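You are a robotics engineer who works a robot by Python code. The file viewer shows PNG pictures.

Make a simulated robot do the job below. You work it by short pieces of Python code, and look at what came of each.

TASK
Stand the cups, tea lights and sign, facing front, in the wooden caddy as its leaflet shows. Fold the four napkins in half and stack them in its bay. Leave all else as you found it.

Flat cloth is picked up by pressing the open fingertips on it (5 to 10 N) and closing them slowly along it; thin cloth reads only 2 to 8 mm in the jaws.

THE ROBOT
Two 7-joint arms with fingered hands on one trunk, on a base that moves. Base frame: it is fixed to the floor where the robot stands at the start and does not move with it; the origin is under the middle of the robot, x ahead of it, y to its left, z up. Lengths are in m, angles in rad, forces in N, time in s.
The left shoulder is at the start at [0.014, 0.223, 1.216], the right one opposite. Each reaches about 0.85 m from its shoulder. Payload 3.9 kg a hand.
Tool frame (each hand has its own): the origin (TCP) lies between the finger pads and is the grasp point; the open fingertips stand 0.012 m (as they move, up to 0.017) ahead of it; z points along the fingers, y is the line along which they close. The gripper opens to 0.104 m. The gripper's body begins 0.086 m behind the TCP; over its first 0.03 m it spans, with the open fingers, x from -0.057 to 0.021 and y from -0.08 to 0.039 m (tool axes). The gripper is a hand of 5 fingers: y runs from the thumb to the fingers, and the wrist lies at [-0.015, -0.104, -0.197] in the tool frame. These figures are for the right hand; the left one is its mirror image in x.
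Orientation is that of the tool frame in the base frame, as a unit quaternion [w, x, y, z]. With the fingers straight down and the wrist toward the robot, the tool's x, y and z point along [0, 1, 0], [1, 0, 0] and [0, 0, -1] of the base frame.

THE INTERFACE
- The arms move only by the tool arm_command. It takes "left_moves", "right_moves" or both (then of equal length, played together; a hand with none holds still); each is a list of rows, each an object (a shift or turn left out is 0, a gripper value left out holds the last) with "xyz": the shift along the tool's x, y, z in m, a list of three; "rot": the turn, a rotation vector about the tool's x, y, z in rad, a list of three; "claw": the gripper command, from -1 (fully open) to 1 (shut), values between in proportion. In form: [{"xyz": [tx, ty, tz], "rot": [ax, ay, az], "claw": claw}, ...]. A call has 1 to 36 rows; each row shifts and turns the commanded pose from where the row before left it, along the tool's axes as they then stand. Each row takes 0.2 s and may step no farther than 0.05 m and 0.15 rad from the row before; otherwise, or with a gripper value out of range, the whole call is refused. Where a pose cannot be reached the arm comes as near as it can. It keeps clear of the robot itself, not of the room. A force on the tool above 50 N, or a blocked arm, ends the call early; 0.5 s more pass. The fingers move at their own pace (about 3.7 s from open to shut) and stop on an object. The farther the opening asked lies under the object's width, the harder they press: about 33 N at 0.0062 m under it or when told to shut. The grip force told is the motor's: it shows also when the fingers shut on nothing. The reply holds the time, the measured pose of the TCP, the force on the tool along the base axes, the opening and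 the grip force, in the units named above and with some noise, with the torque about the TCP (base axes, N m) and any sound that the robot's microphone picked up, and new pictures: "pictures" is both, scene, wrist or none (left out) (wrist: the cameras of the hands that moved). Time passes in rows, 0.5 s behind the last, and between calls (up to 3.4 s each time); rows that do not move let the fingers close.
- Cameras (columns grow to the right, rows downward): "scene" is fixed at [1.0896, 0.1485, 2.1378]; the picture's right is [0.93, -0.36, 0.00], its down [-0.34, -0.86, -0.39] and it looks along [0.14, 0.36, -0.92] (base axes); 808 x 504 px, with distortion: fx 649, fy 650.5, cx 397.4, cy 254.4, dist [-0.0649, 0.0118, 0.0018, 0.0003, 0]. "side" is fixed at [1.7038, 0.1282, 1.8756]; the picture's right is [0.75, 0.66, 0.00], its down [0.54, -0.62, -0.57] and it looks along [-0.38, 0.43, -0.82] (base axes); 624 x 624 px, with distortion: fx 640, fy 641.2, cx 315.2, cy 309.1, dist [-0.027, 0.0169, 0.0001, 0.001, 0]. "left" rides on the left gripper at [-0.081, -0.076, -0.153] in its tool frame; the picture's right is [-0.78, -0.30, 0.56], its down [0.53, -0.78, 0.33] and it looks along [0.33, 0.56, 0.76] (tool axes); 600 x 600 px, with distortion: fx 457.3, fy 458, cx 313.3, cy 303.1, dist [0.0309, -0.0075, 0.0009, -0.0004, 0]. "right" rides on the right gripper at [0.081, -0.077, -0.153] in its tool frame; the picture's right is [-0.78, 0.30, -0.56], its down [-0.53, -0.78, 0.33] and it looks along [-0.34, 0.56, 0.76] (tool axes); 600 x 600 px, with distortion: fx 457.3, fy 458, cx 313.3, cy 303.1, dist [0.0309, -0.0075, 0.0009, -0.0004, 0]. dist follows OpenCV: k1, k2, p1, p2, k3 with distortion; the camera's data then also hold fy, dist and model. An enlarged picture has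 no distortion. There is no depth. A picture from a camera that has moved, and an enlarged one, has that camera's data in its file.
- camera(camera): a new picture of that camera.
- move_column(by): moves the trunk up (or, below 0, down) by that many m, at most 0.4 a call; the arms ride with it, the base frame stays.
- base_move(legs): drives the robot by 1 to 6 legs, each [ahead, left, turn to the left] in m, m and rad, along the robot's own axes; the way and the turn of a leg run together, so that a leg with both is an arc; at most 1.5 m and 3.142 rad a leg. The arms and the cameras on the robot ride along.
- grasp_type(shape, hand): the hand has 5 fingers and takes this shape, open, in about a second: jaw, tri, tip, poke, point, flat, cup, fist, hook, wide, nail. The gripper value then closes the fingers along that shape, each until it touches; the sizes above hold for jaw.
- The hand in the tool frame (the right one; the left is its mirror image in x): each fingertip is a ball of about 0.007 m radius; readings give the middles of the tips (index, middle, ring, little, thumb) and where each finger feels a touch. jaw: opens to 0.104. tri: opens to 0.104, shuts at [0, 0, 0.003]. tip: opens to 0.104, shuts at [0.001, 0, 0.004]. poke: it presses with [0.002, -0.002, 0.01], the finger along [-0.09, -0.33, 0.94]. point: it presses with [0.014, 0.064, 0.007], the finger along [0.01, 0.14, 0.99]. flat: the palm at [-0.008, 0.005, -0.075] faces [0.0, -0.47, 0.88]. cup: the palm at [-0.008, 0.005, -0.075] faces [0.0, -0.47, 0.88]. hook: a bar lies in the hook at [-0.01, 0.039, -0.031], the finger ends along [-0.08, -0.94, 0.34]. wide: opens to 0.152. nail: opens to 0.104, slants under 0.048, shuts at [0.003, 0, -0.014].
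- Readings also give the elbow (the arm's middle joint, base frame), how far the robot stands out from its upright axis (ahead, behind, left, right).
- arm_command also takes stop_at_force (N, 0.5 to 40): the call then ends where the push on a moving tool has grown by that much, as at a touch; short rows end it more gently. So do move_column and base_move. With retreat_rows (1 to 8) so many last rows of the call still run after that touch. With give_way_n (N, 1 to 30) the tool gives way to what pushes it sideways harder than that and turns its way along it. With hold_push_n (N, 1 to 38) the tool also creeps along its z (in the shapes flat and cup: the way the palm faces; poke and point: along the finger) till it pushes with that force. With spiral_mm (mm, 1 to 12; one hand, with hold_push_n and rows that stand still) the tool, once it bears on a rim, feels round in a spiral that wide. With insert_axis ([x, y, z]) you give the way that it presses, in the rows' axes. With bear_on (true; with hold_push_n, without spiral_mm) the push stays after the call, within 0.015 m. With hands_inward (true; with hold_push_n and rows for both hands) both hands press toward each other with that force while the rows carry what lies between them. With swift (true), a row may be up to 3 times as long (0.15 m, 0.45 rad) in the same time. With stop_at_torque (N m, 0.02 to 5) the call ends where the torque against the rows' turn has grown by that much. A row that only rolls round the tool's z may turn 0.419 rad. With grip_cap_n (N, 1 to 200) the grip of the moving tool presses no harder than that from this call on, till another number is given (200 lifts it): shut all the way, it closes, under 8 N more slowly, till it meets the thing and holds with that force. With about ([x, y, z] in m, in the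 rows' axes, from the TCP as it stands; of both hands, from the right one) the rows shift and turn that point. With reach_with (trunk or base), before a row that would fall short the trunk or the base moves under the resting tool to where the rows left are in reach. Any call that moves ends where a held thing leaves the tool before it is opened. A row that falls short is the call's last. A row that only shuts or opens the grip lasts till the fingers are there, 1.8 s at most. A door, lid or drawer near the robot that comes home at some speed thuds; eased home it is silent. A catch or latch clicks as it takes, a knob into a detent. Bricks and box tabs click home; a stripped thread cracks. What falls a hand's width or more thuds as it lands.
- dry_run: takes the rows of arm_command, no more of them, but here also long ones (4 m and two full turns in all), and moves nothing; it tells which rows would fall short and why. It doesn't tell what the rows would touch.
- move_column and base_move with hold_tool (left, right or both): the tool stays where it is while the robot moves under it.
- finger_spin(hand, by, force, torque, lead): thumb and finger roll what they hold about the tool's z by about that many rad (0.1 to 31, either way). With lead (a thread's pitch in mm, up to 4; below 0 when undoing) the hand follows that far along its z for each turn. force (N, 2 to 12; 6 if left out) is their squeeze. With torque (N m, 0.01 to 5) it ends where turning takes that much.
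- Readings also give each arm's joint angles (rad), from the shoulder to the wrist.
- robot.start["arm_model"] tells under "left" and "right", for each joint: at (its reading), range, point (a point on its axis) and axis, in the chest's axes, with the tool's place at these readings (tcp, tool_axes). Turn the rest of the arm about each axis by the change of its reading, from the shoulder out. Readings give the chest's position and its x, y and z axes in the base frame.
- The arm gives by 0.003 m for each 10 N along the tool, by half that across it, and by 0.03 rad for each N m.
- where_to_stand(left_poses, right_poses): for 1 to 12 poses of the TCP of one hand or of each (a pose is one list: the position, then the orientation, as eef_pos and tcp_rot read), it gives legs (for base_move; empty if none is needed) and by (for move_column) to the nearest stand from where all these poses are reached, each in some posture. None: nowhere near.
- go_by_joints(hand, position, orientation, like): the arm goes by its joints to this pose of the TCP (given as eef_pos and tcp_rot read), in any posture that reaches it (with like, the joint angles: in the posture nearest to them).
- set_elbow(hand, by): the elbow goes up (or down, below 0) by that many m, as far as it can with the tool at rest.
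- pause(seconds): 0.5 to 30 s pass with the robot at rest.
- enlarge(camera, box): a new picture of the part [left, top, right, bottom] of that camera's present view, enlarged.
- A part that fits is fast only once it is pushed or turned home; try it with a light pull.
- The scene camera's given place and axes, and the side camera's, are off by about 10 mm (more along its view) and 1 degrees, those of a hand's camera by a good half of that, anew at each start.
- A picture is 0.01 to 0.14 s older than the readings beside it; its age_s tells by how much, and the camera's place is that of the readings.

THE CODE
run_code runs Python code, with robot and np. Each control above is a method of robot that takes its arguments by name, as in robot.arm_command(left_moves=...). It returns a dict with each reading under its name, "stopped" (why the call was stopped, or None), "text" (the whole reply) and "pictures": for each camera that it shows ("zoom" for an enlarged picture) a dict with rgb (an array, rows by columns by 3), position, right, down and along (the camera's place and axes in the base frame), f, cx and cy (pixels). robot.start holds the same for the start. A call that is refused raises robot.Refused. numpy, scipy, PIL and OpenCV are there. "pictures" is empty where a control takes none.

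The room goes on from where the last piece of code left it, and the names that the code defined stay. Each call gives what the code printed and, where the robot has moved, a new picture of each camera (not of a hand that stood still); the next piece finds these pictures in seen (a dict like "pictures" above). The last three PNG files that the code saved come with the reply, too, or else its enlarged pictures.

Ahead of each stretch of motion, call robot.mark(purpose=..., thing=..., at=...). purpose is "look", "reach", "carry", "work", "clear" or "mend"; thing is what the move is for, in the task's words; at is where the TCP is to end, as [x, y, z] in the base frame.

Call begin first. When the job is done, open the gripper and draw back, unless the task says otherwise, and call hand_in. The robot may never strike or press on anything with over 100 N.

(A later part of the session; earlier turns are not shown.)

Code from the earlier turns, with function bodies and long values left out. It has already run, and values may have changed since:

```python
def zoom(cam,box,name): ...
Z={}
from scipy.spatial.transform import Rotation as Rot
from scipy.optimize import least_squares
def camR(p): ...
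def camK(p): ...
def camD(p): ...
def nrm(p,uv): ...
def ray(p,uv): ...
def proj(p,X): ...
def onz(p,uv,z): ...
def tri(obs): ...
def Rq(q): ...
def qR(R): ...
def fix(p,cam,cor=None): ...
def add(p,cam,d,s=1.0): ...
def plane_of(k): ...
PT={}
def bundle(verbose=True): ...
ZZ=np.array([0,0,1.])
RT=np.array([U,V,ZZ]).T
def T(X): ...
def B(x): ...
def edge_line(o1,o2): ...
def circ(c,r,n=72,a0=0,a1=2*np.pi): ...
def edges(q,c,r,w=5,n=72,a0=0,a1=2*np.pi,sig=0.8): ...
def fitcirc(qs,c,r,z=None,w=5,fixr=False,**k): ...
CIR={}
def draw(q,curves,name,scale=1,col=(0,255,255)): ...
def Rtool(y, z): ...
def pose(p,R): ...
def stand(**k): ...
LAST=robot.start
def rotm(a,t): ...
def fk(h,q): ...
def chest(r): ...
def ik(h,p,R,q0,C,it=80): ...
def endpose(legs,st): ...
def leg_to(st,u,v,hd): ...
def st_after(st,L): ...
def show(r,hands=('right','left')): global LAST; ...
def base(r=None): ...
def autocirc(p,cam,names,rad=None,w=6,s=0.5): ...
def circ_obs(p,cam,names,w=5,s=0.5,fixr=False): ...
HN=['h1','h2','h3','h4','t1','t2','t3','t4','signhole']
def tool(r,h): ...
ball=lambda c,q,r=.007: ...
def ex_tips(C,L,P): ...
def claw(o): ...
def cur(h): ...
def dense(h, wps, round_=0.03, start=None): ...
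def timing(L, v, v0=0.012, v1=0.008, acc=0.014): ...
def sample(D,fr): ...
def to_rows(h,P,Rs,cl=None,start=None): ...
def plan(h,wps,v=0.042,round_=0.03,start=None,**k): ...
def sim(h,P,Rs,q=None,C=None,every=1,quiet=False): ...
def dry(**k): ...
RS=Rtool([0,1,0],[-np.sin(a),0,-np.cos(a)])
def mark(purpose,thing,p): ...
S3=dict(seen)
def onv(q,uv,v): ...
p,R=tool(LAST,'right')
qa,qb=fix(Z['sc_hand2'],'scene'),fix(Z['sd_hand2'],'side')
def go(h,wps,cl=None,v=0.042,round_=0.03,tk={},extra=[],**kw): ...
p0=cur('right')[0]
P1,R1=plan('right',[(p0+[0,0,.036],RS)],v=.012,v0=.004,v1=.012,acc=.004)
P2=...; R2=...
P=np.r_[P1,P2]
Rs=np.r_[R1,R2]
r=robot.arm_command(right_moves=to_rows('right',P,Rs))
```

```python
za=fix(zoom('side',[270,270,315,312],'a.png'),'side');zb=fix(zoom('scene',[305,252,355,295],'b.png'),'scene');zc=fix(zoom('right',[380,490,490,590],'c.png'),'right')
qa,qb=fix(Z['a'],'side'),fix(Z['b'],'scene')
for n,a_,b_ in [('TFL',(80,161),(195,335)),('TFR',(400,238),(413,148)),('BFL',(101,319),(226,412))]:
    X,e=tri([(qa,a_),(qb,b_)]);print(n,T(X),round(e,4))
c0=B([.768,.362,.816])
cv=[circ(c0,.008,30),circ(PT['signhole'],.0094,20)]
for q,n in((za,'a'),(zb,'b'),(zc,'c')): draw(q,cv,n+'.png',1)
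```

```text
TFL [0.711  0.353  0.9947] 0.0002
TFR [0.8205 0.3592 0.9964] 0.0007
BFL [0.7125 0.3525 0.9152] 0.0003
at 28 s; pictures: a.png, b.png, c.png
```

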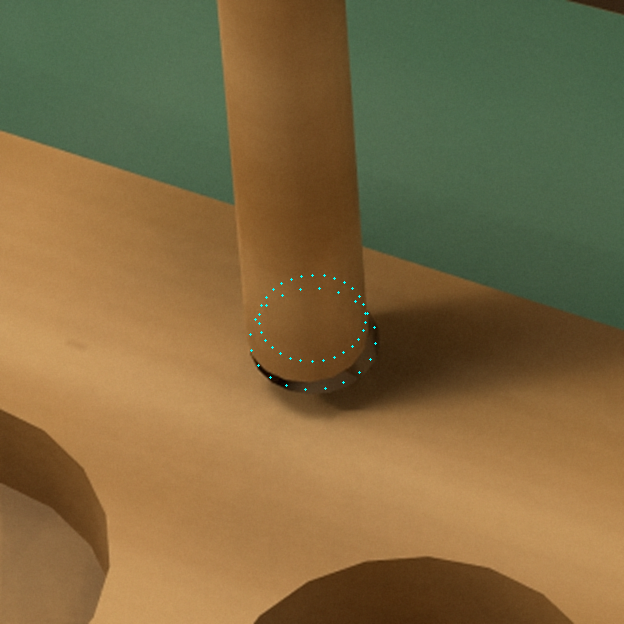

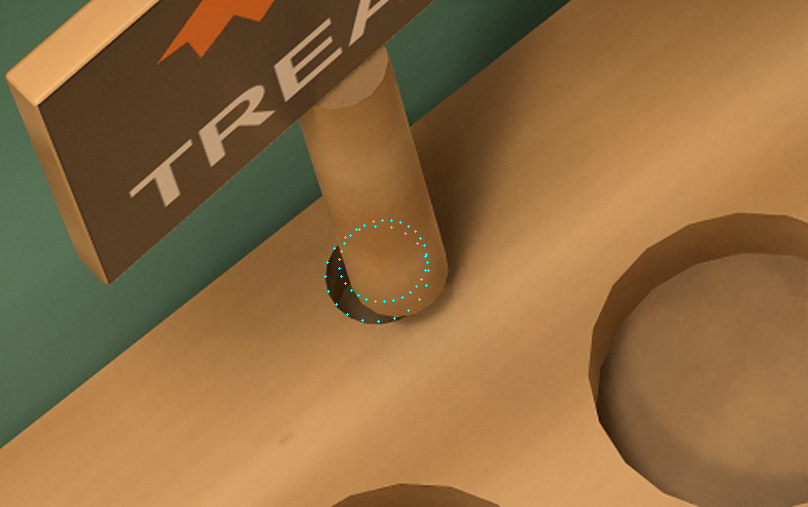

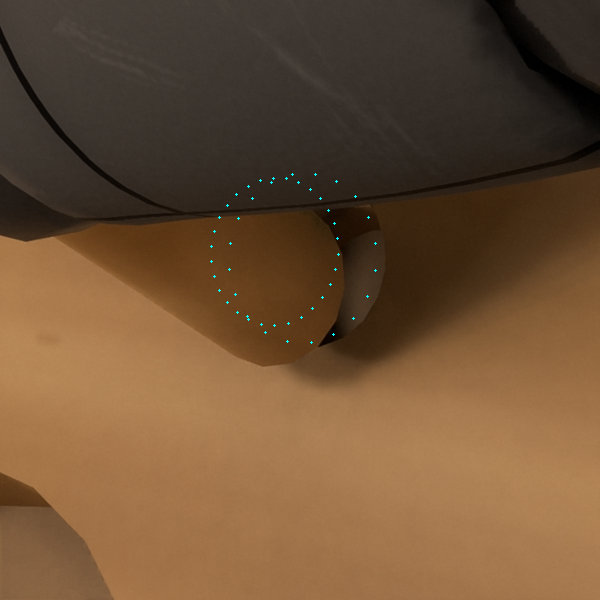

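```python
def fitpts(obs,c,r,z=None,fixr=False):
    Dd=[(q,np.c_[nrm(q,e),np.ones(len(e))]@camR(q)) for q,e in obs]
    def res(x):
        o=[];zz=x[2] if z is None else z
        for q,d in Dd:
            P=q['position']+d*((zz-q['position'][2])/d[:,2])[:,None];o.append(np.linalg.norm(P[:,:2]-x[:2],axis=1)-(r if fixr else x[3]))
        return np.concatenate(o+[[(x[2]-c[2])*1e-3,(x[3]-r)*1e-3]])
    s=least_squares(res,np.r_[c,r],x_scale=.001);return s.x[:3],s.x[3],s.fun
ob=[(za,np.array([(247,340),(258,362),(280,377),(305,381),(335,374),(358,357),(368,330)])),(zb,np.array([(352,290),(372,311),(398,317),(425,311),(443,292),(447,268)])),(zc,np.array([(236,356),(267,365),(298,360),(322,340),(340,305),(343,265),(333,232),(315,211)])-[9,0])]
c,r_,f=fitpts(ob,c0,.008);print(T(c),r_,f.round(4),T(PT['signhole']))
c,r_,f=fitpts(ob[:2],c0,.008);print(T(c),r_)
for q,n in((za,'a'),(zb,'b'),(zc,'c')): draw(q,[circ(c,r_,30)],n+'.png',1)
```

```text
[0.7686 0.358  0.8181] 0.009060160066468734 [-0.0004 -0.0002  0.0001  0.0002  0.0002  0.0004  0.0004  0.0001  0.0001  0.0002  0.0005  0.0004 -0.0001 -0.0001 -0.0003 -0.0002 -0.0004 -0.0004 -0.0003
 -0.      0.      0.      0.    ] [0.767  0.3638 0.8079]
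[0.7687 0.3581 0.8178] 0.009146076441480851
at 28 s; pictures: a.png, b.png, c.png
```

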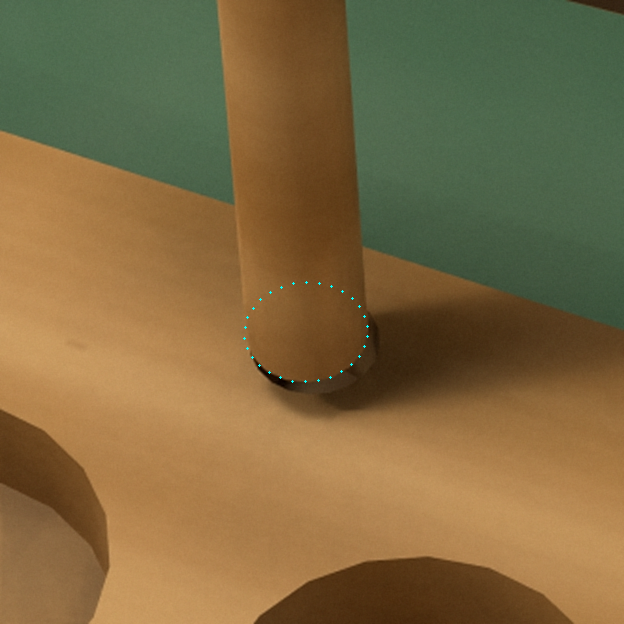

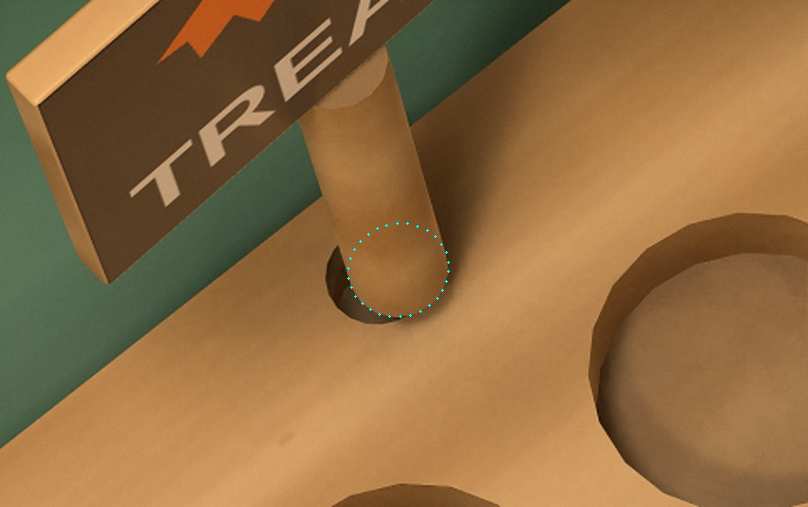

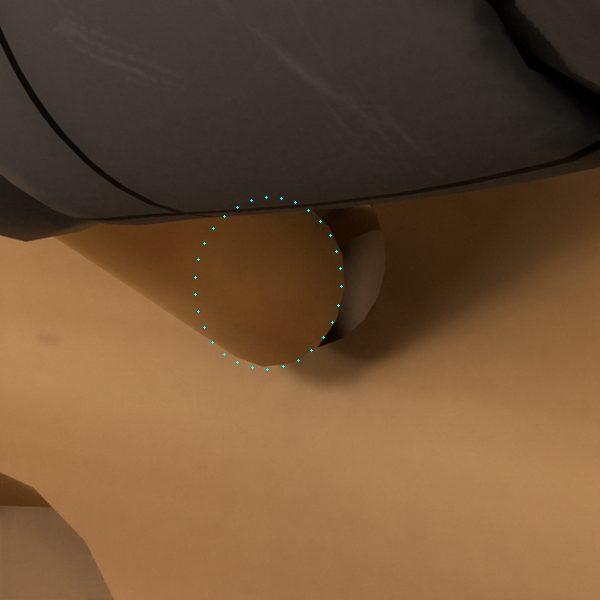

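```python
p,R=cur('right');tip=T(c)
dR=Rot.from_rotvec(np.radians([0.6,1.0,-3.2])).as_matrix()
tgt=T(PT['signhole'])+[0,0,.003]
pn=tgt+dR@(p-tip);Rn=RT@dR@RT.T@R;print(p,pn)
tip_tool=R.T@(RT@(tip-p))
r=go('right',[(pn,Rn)],v=.006,tk=dict(v0=.004,v1=.003,acc=.003),extra=[{}])
p,R=cur('right');print('tip',p+RT.T@R@tip_tool)
za=fix(zoom('side',[270,270,315,312],'a.png'),'side');zb=fix(zoom('scene',[305,252,355,295],'b.png'),'scene');zc=fix(zoom('right',[380,490,490,590],'c.png'),'right')
for q,n in((za,'a'),(zb,'b'),(zc,'c')): draw(q,[circ(B(tgt),.009,24)],n+'.png',1)
```

```text
[0.7954 0.3635 0.965 ] [0.7965 0.366  0.9577]
t 28.9 stopped None
right p [0.7969 0.3656 0.9582] y [0.043 0.999 0.008] z [-0.97   0.044 -0.241] F [ 0.5 -0.4  0.6] open 0.003 grip 14.1
{'right_touch': [[0.0088, 0.0028, 0.0041], [-0.009, 0.0031, 0.004], None, None, [-0.0003, -0.0054, 0.0028]], "right joints allow a turn about the tool's z of": [2.094, 0.0]}
tip [0.7675 0.3638 0.8114]
at 29 s; pictures: scene, right, side, a.png, b.png, c.png
```

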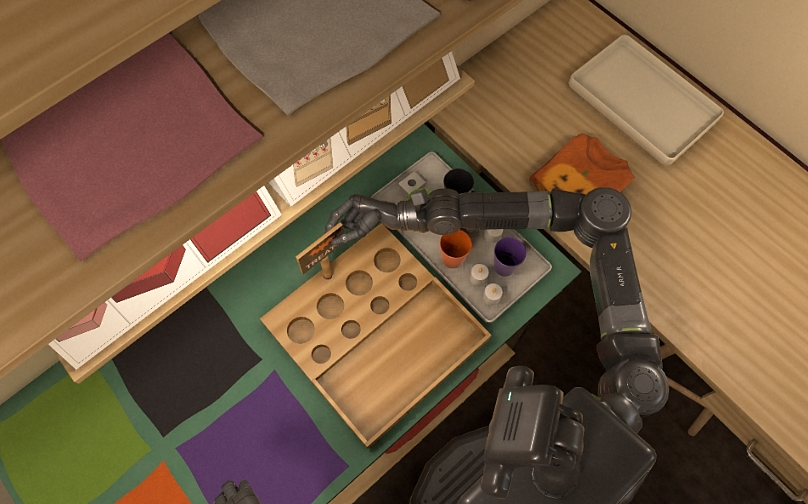

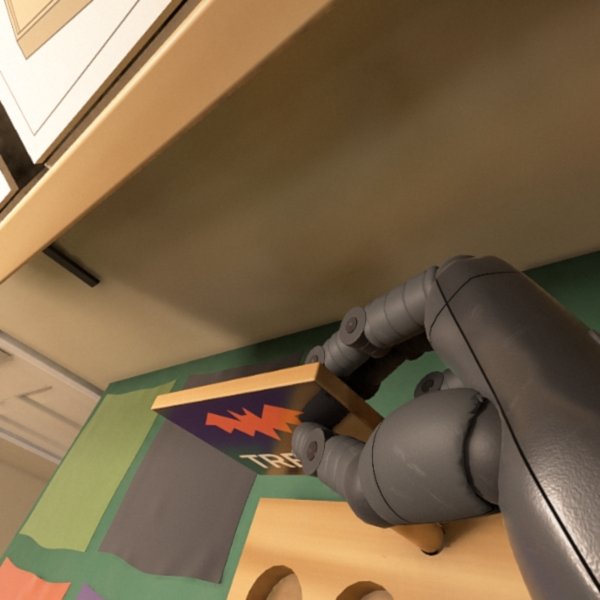

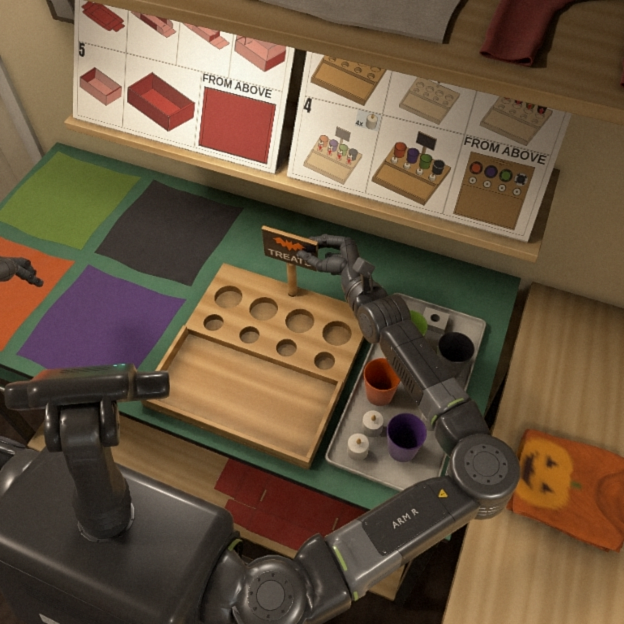

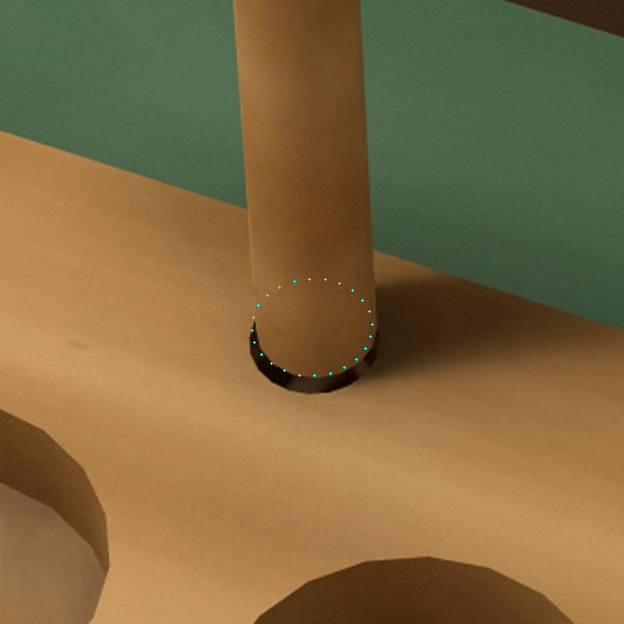

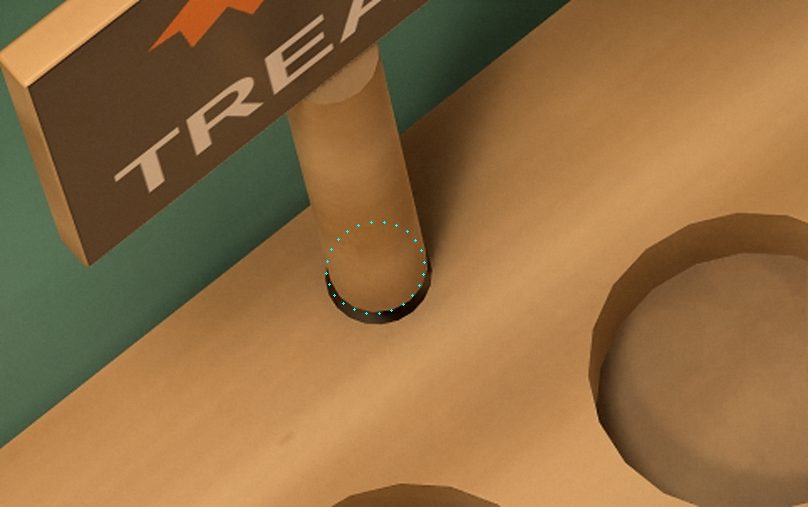

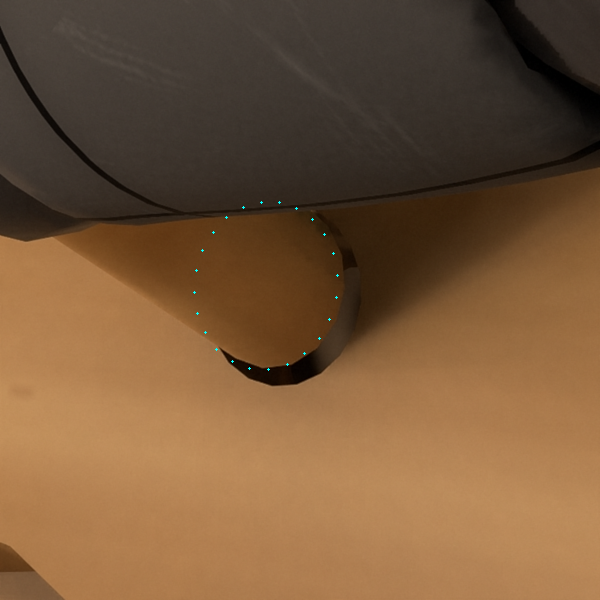

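```python
p,R=cur('right')
P=np.array([p+[-.0004,0,-.002]]+[p+[-.0004,0,-z] for z in(.005,.009,.013,.017,.020,.022,.024,.026)])
r=robot.arm_command(right_moves=to_rows('right',P,[R]*len(P)),stop_at_force=3);show(r,['right'])
p,R=cur('right');print('tip',p+RT.T@R@tip_tool)
Z['a']=zoom('side',[255,200,345,310],'a.png')
```

```text
t 31.4 stopped stopped in row 9 (right hand): the force on the tool changed by as much as was asked; the commanded pose now lies on the row's line, as far along as the tool got
right p [0.7966 0.367  0.9354] y [0.046 0.999 0.009] z [-0.969  0.047 -0.241] F [ 1.  -0.5  2.8] open 0.003 grip 14.2
{'right_touch': [[0.009, 0.0028, 0.004], [-0.0087, 0.0031, 0.0043], None, None, [0.0011, -0.005, 0.0025]], "right joints allow a turn about the tool's z of": [2.094, 0.0], 'stopped in row 9 (right hand)': "the force on the tool changed by as much as was asked; the commanded pose now lies on the row's line, as far along as the tool got"}
tip [0.7671 0.3653 0.7886]
at 31 s; pictures: scene, right, side, a.png
```

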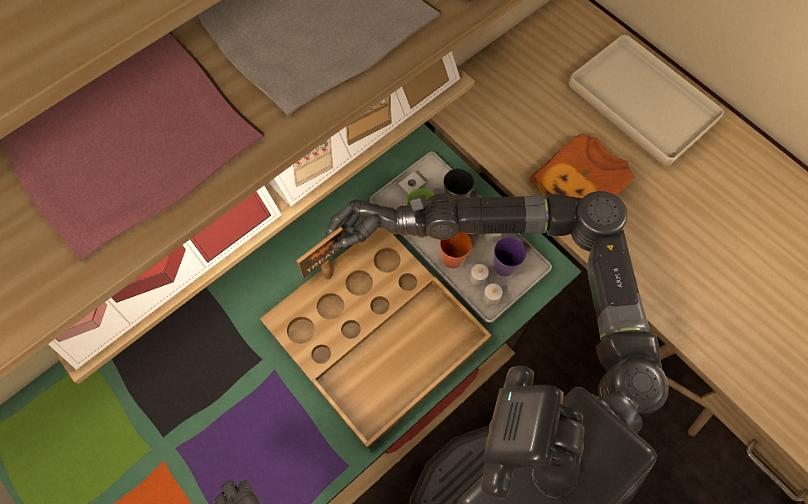

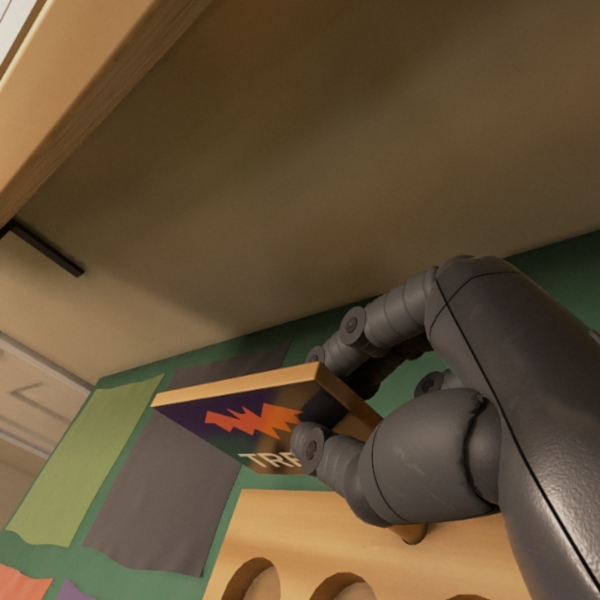

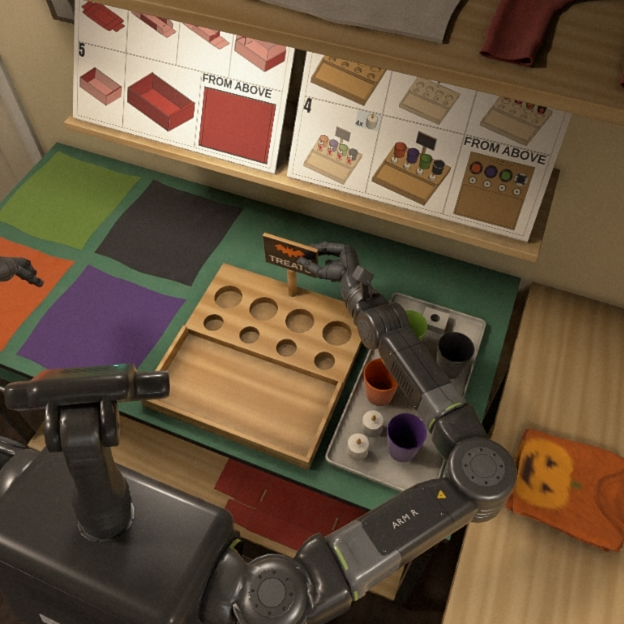

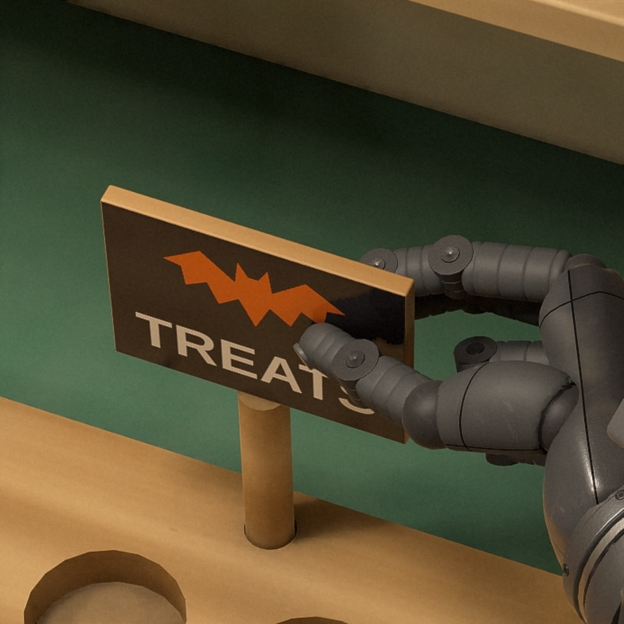

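```python
def refix(k): return fix(Z[k],{'sc':'scene','sd':'side','l':'left','r':'right'}[k.split('_')[0]])
for n,ks,r0 in [('cG',['sd_sign','sc_sign','l_sign'],.033),('cK',['sd_sign','sc_sign'],.033),('cO',['sd_tea','sc_tea'],.033),('cP',['sd_tea','sc_tea'],.033)]+[(n,['sd_tea','sc_tea'],.0185) for n in('lA','lB','lC','lD')]:
    c,r_,e=fitcirc([refix(k) for k in ks],PT[n],r0,z=.863 if n[0]=='c' else None);CIR[n]=(c,r_);print(n,T(c),round(r_,4),round(e,5))
for n in HN: print(n,T(PT[n]))
def RY(phi,pitch=0):
    a=np.radians(phi);y=np.array([np.sin(a),np.cos(a),0]);b=np.radians(pitch)
    return Rtool(y*np.cos(b)+ZZ*np.sin(b),y*np.sin(b)-ZZ*np.cos(b))
def at(n,z): 
    p=T(CIR[n][0] if n[0] in'cl' else PT[n]);p[2]=z;return p
p,R=cur('right')
wp=[(p+[.065,-.004,.004],R),([.90,.30,.95],Rtool([.2,1,0],[-.6,0,-.8])),(at('cO',.93)+[-.02,.01,0],RY(25)),(at('cO',.885),RY(25)),(at('cO',.85),RY(25)),(at('cO',.9),RY(25)),(at('h1',.9),RY(40)),(at('h1',.855),RY(40)),(at('h1',.91),RY(40)),(at('cP',.92),RY(0)),(at('cP',.85),RY(0)),(at('cP',.92),RY(0)),(at('h2',.92),RY(52)),(at('h2',.855),RY(52)),(at('cG',.9),RY(45)),(at('cG',.85),RY(45)),(at('h3',.9),RY(50)),(at('cK',.85),RY(20)),(at('h4',.855),RY(30)),(at('lD',.9),RY(65)),(at('lD',.812),RY(65)),(at('t1',.82),RY(70)),(at('lB',.812),RY(65)),(at('t4',.82),RY(70))]
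q=LAST['right_joint angles'];s0=cur('right')
for w in wp:
    P,Rs=plan('right',[w],start=s0);q=sim('right',P[:-1],Rs[:-1],q,quiet=True);q=sim('right',P[-1:],Rs[-1:],q);s0=(P[-1],Rs[-1])
```

```text
cG [1.0204 0.3428 0.863 ] 0.0332 0.00031
cK [1.116  0.3267 0.863 ] 0.0333 0.00021
cO [1.0072 0.2217 0.863 ] 0.0332 0.00021
cP [1.0813 0.1318 0.863 ] 0.0334 0.00017
lA [1.0952 0.2512 0.8206] 0.0186 0.0001
lB [1.1133 0.2013 0.8206] 0.0186 0.00011
lC [1.0165 0.1496 0.8204] 0.0186 0.00012
lD [1.007  0.0977 0.8202] 0.0186 0.00012
h1 [0.6471 0.3053 0.8079]
h2 [0.7271 0.3056 0.8079]
h3 [0.8072 0.3059 0.8079]
h4 [0.8873 0.3062 0.8079]
t1 [0.6473 0.2372 0.808 ]
t2 [0.7273 0.2375 0.8079]
t3 [0.8074 0.2377 0.8079]
t4 [0.8875 0.2381 0.8079]
signhole [0.767  0.3638 0.8079]
0 [0.862 0.363 0.939] err 0.0001 q [ 1.58  0.85 -1.32  1.57  1.96 -0.31  0.86] elb [1.23 0.01 0.95] wr [1.05 0.25 0.97]
0 [0.9  0.3  0.95] err 0.0001 q [ 2.14  0.88 -1.67  1.77  1.54 -0.92  1.35] elb [ 1.24 -0.01  1.07] wr [1.02 0.19 1.11]
0 [0.987 0.232 0.93 ] err 0.0001 q [ 2.39  0.81 -1.85  2.    1.34 -1.55  1.58] elb [ 1.22 -0.02  1.13] wr [0.96 0.13 1.13]
0 [1.007 0.222 0.885] err 0.0001 q [ 2.33  0.89 -1.91  2.09  1.24 -1.5   1.62] elb [ 1.24 -0.03  1.1 ] wr [0.98 0.12 1.08]
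0 [1.007 0.222 0.85 ] err 0.0001 q [ 2.27  0.89 -1.95  2.11  1.15 -1.46  1.68] elb [ 1.24 -0.02  1.09] wr [0.98 0.12 1.05]
0 [1.007 0.222 0.9  ] err 0.0001 q [ 2.36  0.89 -1.89  2.08  1.27 -1.51  1.6 ] elb [ 1.24 -0.03  1.11] wr [0.98 0.12 1.1 ]
0 [0.647 0.305 0.9  ] err 0.0024 q [ 2.03 -0.38 -1.57  0.74  1.13 -1.8   1.72] elb [0.86 0.07 1.06] wr [0.59 0.21 1.1 ]
0 [0.647 0.305 0.855] err 0.0 q [ 1.94 -0.38 -1.59  0.77  1.07 -1.77  1.77] elb [0.86 0.07 1.04] wr [0.59 0.22 1.05]
0 [0.647 0.305 0.91 ] err 0.0035 q [ 2.05 -0.38 -1.57  0.74  1.15 -1.8   1.72] elb [0.86 0.07 1.07] wr [0.6  0.21 1.11]
0 [1.081 0.132 0.92 ] err 0.0 q [ 2.05  1.41 -1.35  2.31  1.4  -1.48  0.9 ] elb [ 1.32 -0.15  1.02] wr [1.1  0.03 1.12]
0 [1.081 0.132 0.85 ] err 0.0001 q [ 1.91  1.47 -1.47  2.39  1.2  -1.31  0.96] elb [ 1.32 -0.17  1.01] wr [1.1  0.03 1.05]
0 [1.081 0.132 0.92 ] err 0.0001 q [ 2.05  1.42 -1.35  2.31  1.4  -1.48  0.9 ] elb [ 1.32 -0.15  1.02] wr [1.1  0.03 1.12]
0 [0.727 0.306 0.92 ] err 0.0 q [ 2.06 -0.18 -1.56  0.95  1.18 -1.95  1.9 ] elb [0.92 0.09 1.08] wr [0.65 0.23 1.12]
0 [0.727 0.306 0.855] err 0.0001 q [ 1.95 -0.16 -1.61  1.02  1.14 -1.89  1.99] elb [0.93 0.1  1.04] wr [0.65 0.23 1.05]
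0 [1.02  0.343 0.9  ] err 0.0001 q [ 2.04  0.63 -1.61  1.49  1.1  -1.71  1.58] elb [1.17 0.05 1.06] wr [0.96 0.26 1.1 ]
0 [1.02  0.343 0.85 ] err 0.0001 q [ 1.96  0.64 -1.65  1.53  1.05 -1.65  1.64] elb [1.18 0.05 1.04] wr [0.96 0.26 1.05]
0 [0.807 0.306 0.9  ] err 0.0001 q [ 2.03  0.1  -1.57  1.29  1.17 -1.93  1.94] elb [1.01 0.1  1.07] wr [0.74 0.23 1.1 ]
0 [1.116 0.327 0.85 ] err 0.0002 q [ 1.95  1.   -1.61  1.65  1.09 -1.3   1.07] elb [ 1.26 -0.03  1.03] wr [1.09 0.22 1.05]
0 [0.887 0.306 0.855] err 0.0001 q [ 1.96  0.45 -1.61  1.65  1.07 -1.68  1.68] elb [1.12 0.08 1.04] wr [0.85 0.21 1.05]
0 [1.007 0.098 0.9  ] err 0.0001 q [ 2.39  0.78 -1.8   2.32  1.64 -1.99  2.54] elb [ 1.22 -0.01  1.13] wr [0.92 0.04 1.1 ]
0 [1.007 0.098 0.812] err 0.0001 q [ 2.2   0.76 -1.95  2.38  1.41 -1.88  2.68] elb [1.21 0.01 1.09] wr [0.92 0.04 1.01]
0 [0.647 0.237 0.82 ] err 0.0176 q [ 1.93 -0.38 -1.69  0.91  1.34 -1.99  2.42] elb [0.86 0.07 1.03] wr [0.57 0.18 1.02]
0 [1.113 0.201 0.812] err 0.0001 q [ 2.11  1.01 -1.9   2.04  1.13 -1.78  2.11] elb [ 1.27 -0.04  1.05] wr [1.03 0.14 1.01]
0 [0.888 0.238 0.82 ] err 0.0001 q [ 2.02  0.31 -1.77  1.65  1.38 -1.95  2.49] elb [1.08 0.09 1.06] wr [0.79 0.19 1.02]
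at 31 s; pictures: none, as the robot has not moved
```

```python
p,R=cur('right')
mark('clear','sign',p+[.065,-.004,.006])
r=robot.arm_command(right_moves=[dict(claw=claw(.03))])
show(r,['right'])
mark('reach','orange cup',at('cO',.846))
r=go('right',[(p+[.07,-.004,.008],R),([.92,.30,.955],Rtool([.1,1,0],[-.6,0,-.8])),(at('cO',.915),RY(10)),(at('cO',.846),RY(10))],claw(.088),round_=.025,tk=dict(v0=.01,v1=.005,acc=.008))
print(r['right_fingertips'],r['right_joint angles'])
```

```text
t 33.0 stopped None
right p [0.7965 0.366  0.9352] y [0.043 0.999 0.008] z [-0.97   0.044 -0.241] F [ 0.5 -0.3  1.1] open 0.0293 grip 0.0
{'left_mean force': [-0.02, 0.28, 0.08], 'right_mean force': [0.72, -0.08, 1.64], "right joints allow a turn about the tool's z of": [2.094, 0.0]}
t 37.2 stopped None
right p [1.0066 0.2203 0.8457] y [0.178 0.984 0.002] z [-0.001  0.002 -1.   ] F [ 0.3 -0.2  0.1] open 0.0889 grip 0.1
{"right joints allow a turn about the tool's z of": [1.92, -3.84]}
[[0.0093, 0.0508, 0.0043], [-0.0092, 0.0508, 0.0046], [-0.0254, -0.0078, -0.0542], [-0.0358, -0.0083, -0.0624], [0.0002, -0.052, 0.0026]] [2.164, 1.011, -1.826, 2.145, 1.115, -1.349, 1.379]
at 37 s; pictures: scene, right, side
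```

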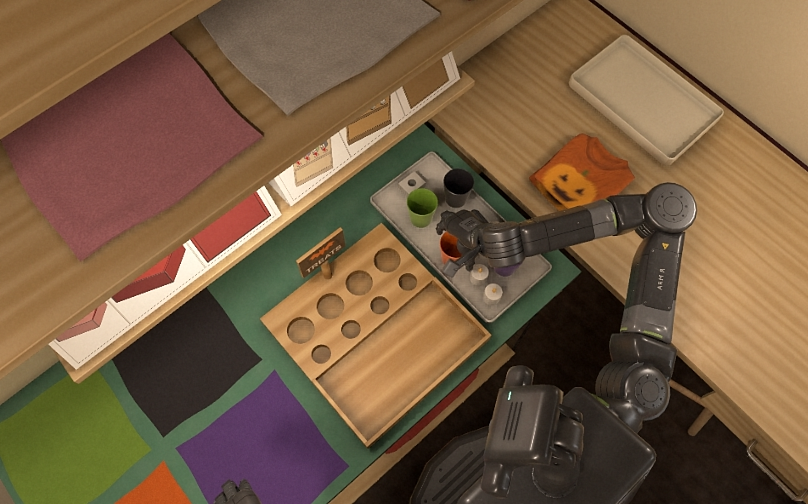

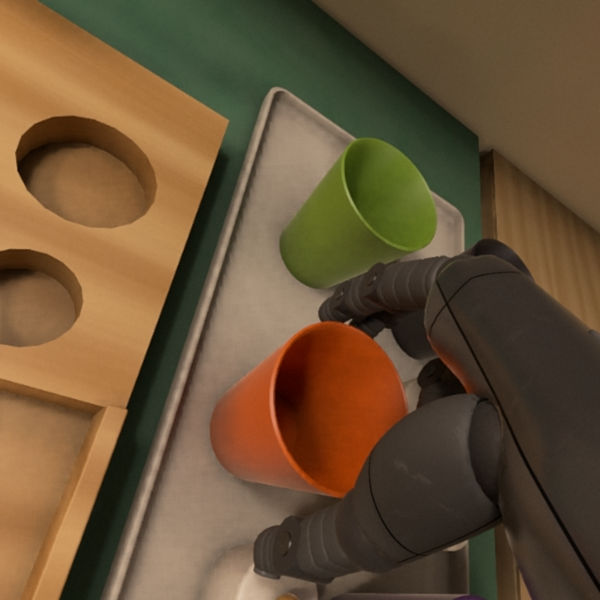

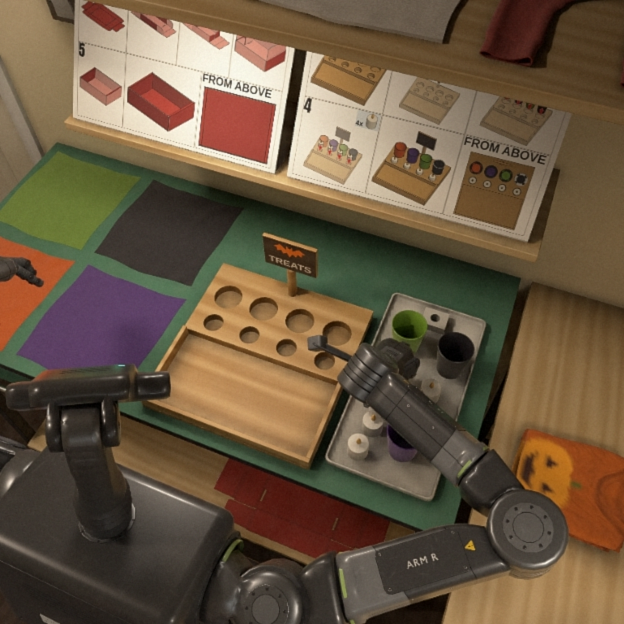

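```python
S4=dict(seen);q=fix(S4['right'],'right')
for n in('cO','cG'):
    c,r_,e=fitcirc([q],CIR[n][0],.0332,z=.863,w=5);print(n,T(c),r_,e)
c,r_,e=fitcirc([q],PT['h4'],.029,z=.8079,w=5);print(T(c),r_,T(PT['h4']))
r=robot.arm_command(right_moves=[dict(claw=claw(.04))],grip_cap_n=8,pictures='wrist');show(r,['right']);print(r['right_fingertips'])
q=fix(r['pictures']['right'],'right')
draw(q,[circ(CIR['cO'][0],.0332,40),circ(CIR['cO'][0]-[0,0,.08],.024,40)],'a.png',1.5)
```

```text
cO [1.0067 0.2222 0.863 ] 0.03309254650956536 0.0001443217928842888
cG [1.0206 0.3432 0.863 ] 0.03333174456489289 0.0002638955101905219
[0.8869 0.3066 0.8079] 0.029139770228898857 [0.8873 0.3062 0.8079]
t 38.7 stopped None
right p [1.0066 0.2204 0.846 ] y [0.178 0.984 0.002] z [-0.001  0.002 -1.   ] F [ 0.2 -0.2  0.1] open 0.0559 grip 7.2
{'left_mean force': [-0.1, 0.18, 0.09], 'right_mean force': [0.24, -0.03, 0.07], 'right_touch': [[0.0077, 0.0294, 0.0029], [-0.0084, 0.0286, 0.0039], None, None, [0.0016, -0.0305, 0.0026]], "right joints allow a turn about the tool's z of": [1.92, -3.84]}
[[0.009, 0.0353, 0.0035], [-0.0093, 0.0344, 0.0037], [-0.0248, -0.007, -0.0599], [-0.036, -0.0081, -0.0662], [0.0008, -0.0367, 0.0031]]
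at 39 s; pictures: scene, right, side, a.png
```

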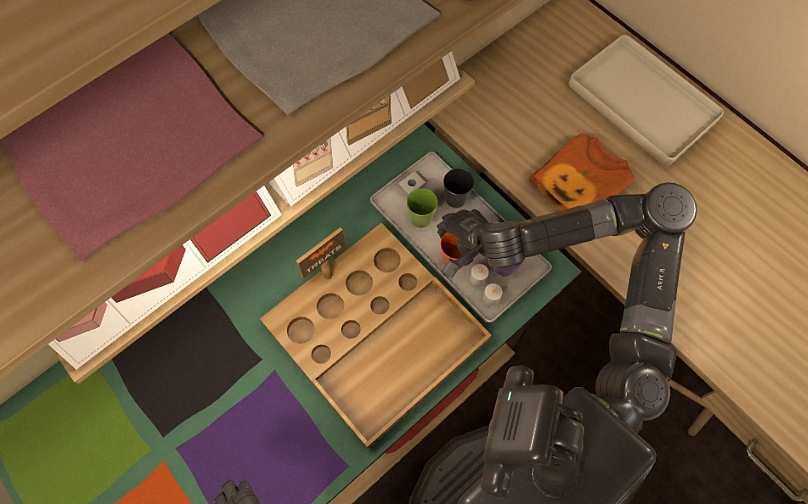

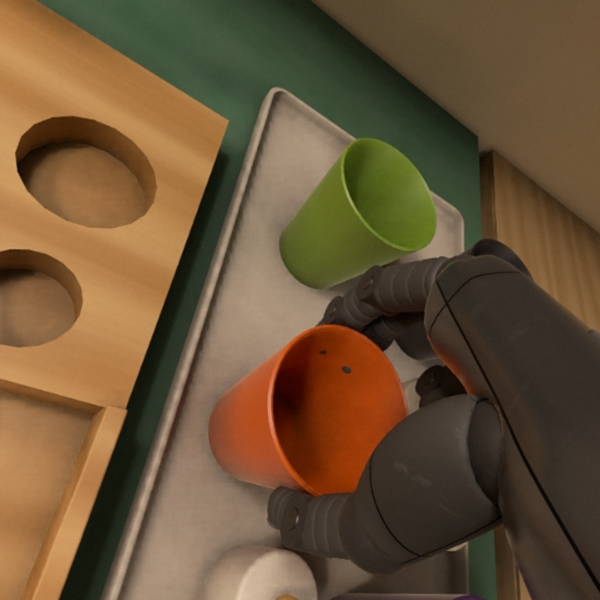

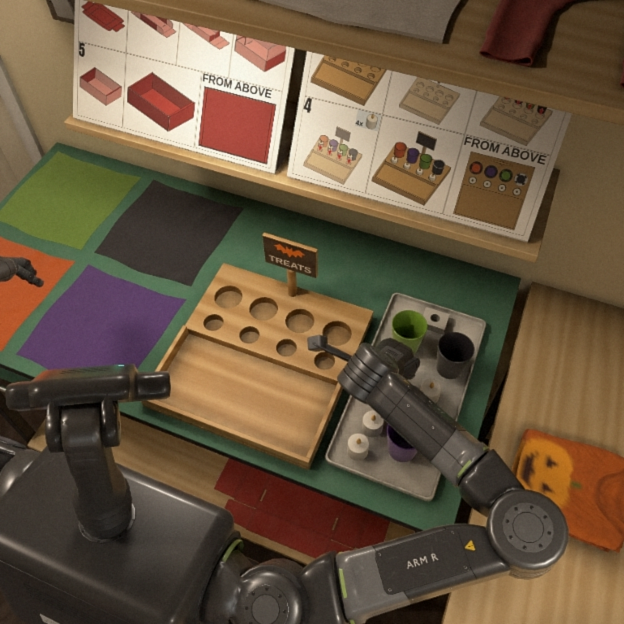

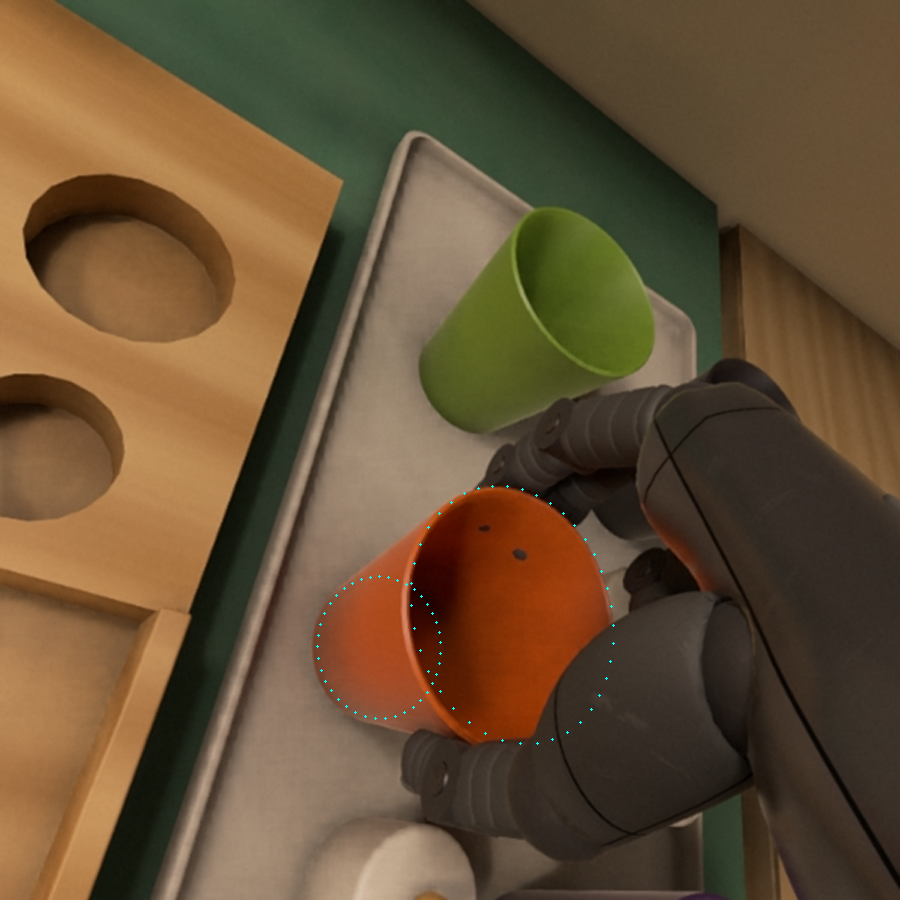

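```python
mark('carry','orange cup',at('h1',.852))
p,R=cur('right')
r=go('right',[(p+[0,0,.05],R),([.72,.255,.90],RY(10)),(at('h1',.895)+[.0008,0,0],RY(10)),(at('h1',.878)+[.0008,0,0],RY(10))],round_=.018,tk=dict(v0=.008,v1=.004,acc=.008))
def cupcheck(hole,save=True):
    q=fix(robot.camera(camera='right')['pictures']['right'],'right');p,R=cur('right')
    c0=B(p+[0,0,.017]);c,r_,e=fitcirc([q],c0,.0332,z=c0[2],w=6,fixr=True)
    b0=c-[0,0,.0805];ya=np.arctan2(*(R[:,0][[1,0]]))
    b,r2,e2=fitcirc([q],b0,.024,z=b0[2],w=6,fixr=True,a0=ya-1.6,a1=ya+.4,n=30)
    print('rim-hole',((T(c)-T(PT[hole]))*1000).round(1),'bottom-hole',((T(b)-T(PT[hole]))*1000).round(1),e,e2)
    if save: draw(q,[circ(c,.0332,40),circ(b,.024,40),circ(PT[hole],.029,40)],'a.png',1.5)
    return T(c),T(b)
cupcheck('h1');print(r['right_joint angles'])
```

```text
t 42.5 stopped None
right p [0.6475 0.3057 0.8769] y [0.178 0.984 0.002] z [ 0.001  0.002 -1.   ] F [ 0.1 -0.  -0.1] open 0.0555 grip 7.5
{'right_touch': [[0.0076, 0.0299, 0.0026], [-0.0082, 0.0294, 0.0035], None, None, [0.0012, -0.0309, 0.0015]], "right joints allow a turn about the tool's z of": [0.524, -1.92]}
rim-hole [ 0.9  1.2 86. ] bottom-hole [-0.4  2.3  5.5] 0.00017260281817942785 0.00012286285154851015
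[2.026, -0.145, -1.628, 1.14, 1.159, -1.508, 1.478]
at 42 s; pictures: scene, right, side, a.png
```

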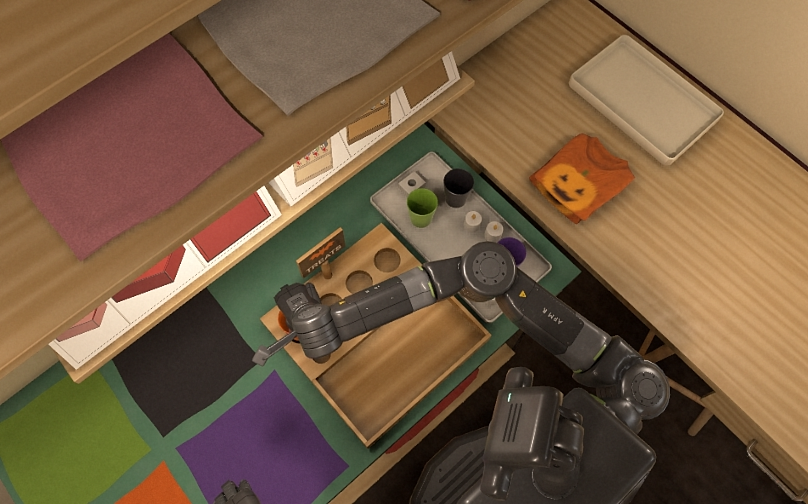

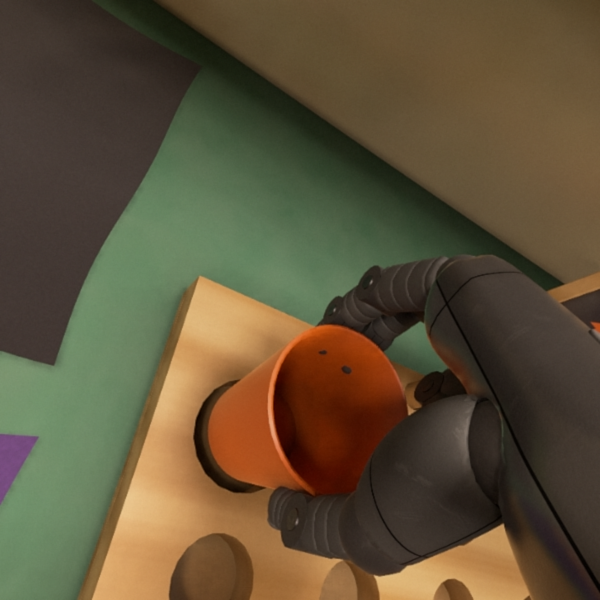

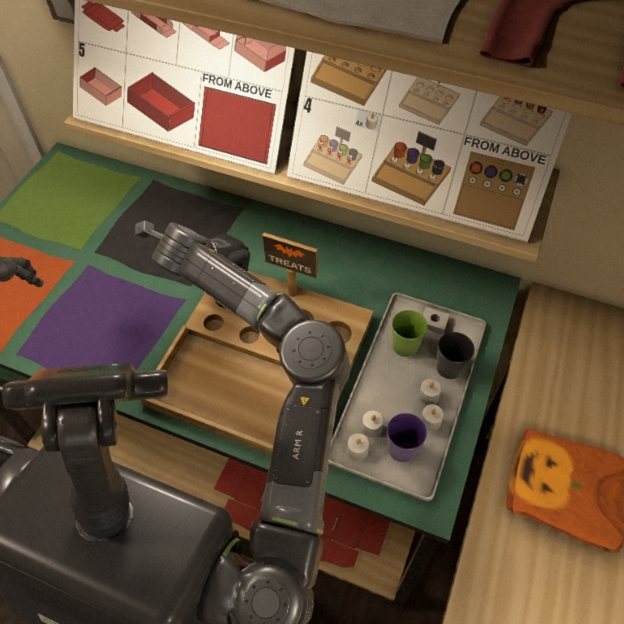

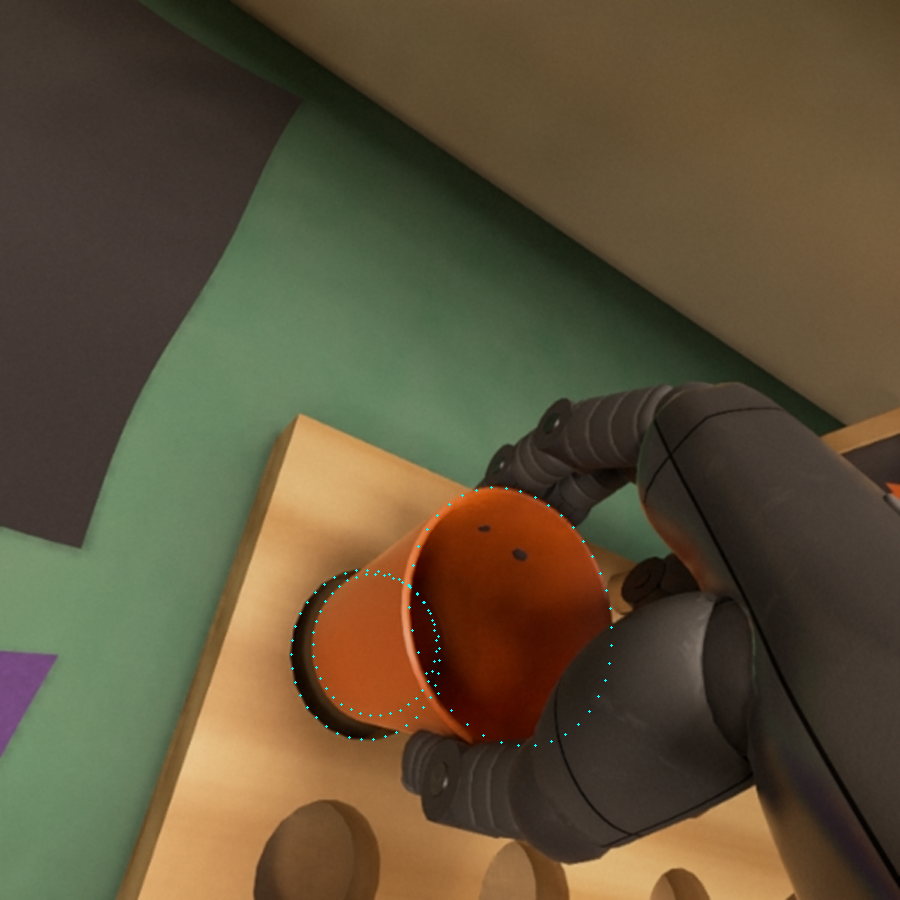

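```python
def setdown(d,zs,f=2.5,h='right'):
    p,R=cur(h)
    P=np.array([p+[d[0],d[1],-z] for z in zs])
    r=robot.arm_command(**{h+'_moves':to_rows(h,P,[R]*len(P))},stop_at_force=f)
    show(r,[h]);return r
r=setdown([0,-.0018],[.003,.008,.013,.018,.022,.025,.027,.029])
p,R=cur('right')
assert p[2]<.856
mark('clear','orange cup',p+[0,0,.045])
r=robot.arm_command(right_moves=[dict(claw=claw(.08))]);show(r,['right'])
mark('reach','purple cup',at('cP',.846))
r=go('right',[(p+[0,0,.05],R),([.72,.25,.915],RY(10)),(at('cP',.915),RY(10)),(at('cP',.846),RY(10))],claw(.086),round_=.02,tk=dict(v0=.008,v1=.005,acc=.008))
print(r['right_joint angles'])
```

```text
t 44.4 stopped None
right p [0.6474 0.3039 0.8485] y [0.178 0.984 0.002] z [-0.001  0.002 -1.   ] F [ 0.2 -0.1  0. ] open 0.0555 grip 7.6
{'right_touch': [[0.0079, 0.0305, 0.0034], [-0.0077, 0.029, 0.0041], None, None, [0.0004, -0.031, 0.0021]], "right joints allow a turn about the tool's z of": [0.524, -2.094]}
t 46.2 stopped None
right p [0.6473 0.3039 0.8484] y [0.178 0.984 0.002] z [ 0.001  0.002 -1.   ] F [ 0.2 -0.1  0.3] open 0.0809 grip 0.0
{'left_mean force': [0.17, 0.08, 0.04], 'right_mean force': [0.14, 0.01, 0.23], "right joints allow a turn about the tool's z of": [0.524, -2.094]}
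t 50.3 stopped None
right p [1.0827 0.1321 0.8462] y [ 0.17   0.985 -0.006] z [-0.002 -0.006 -1.   ] F [ 0.2 -0.1  0. ] open 0.0863 grip 0.0
{"right joints allow a turn about the tool's z of": [1.745, -4.014]}
[1.864, 1.429, -1.436, 2.405, 1.129, -1.426, 1.162]
at 50 s; pictures: scene, right, side
```

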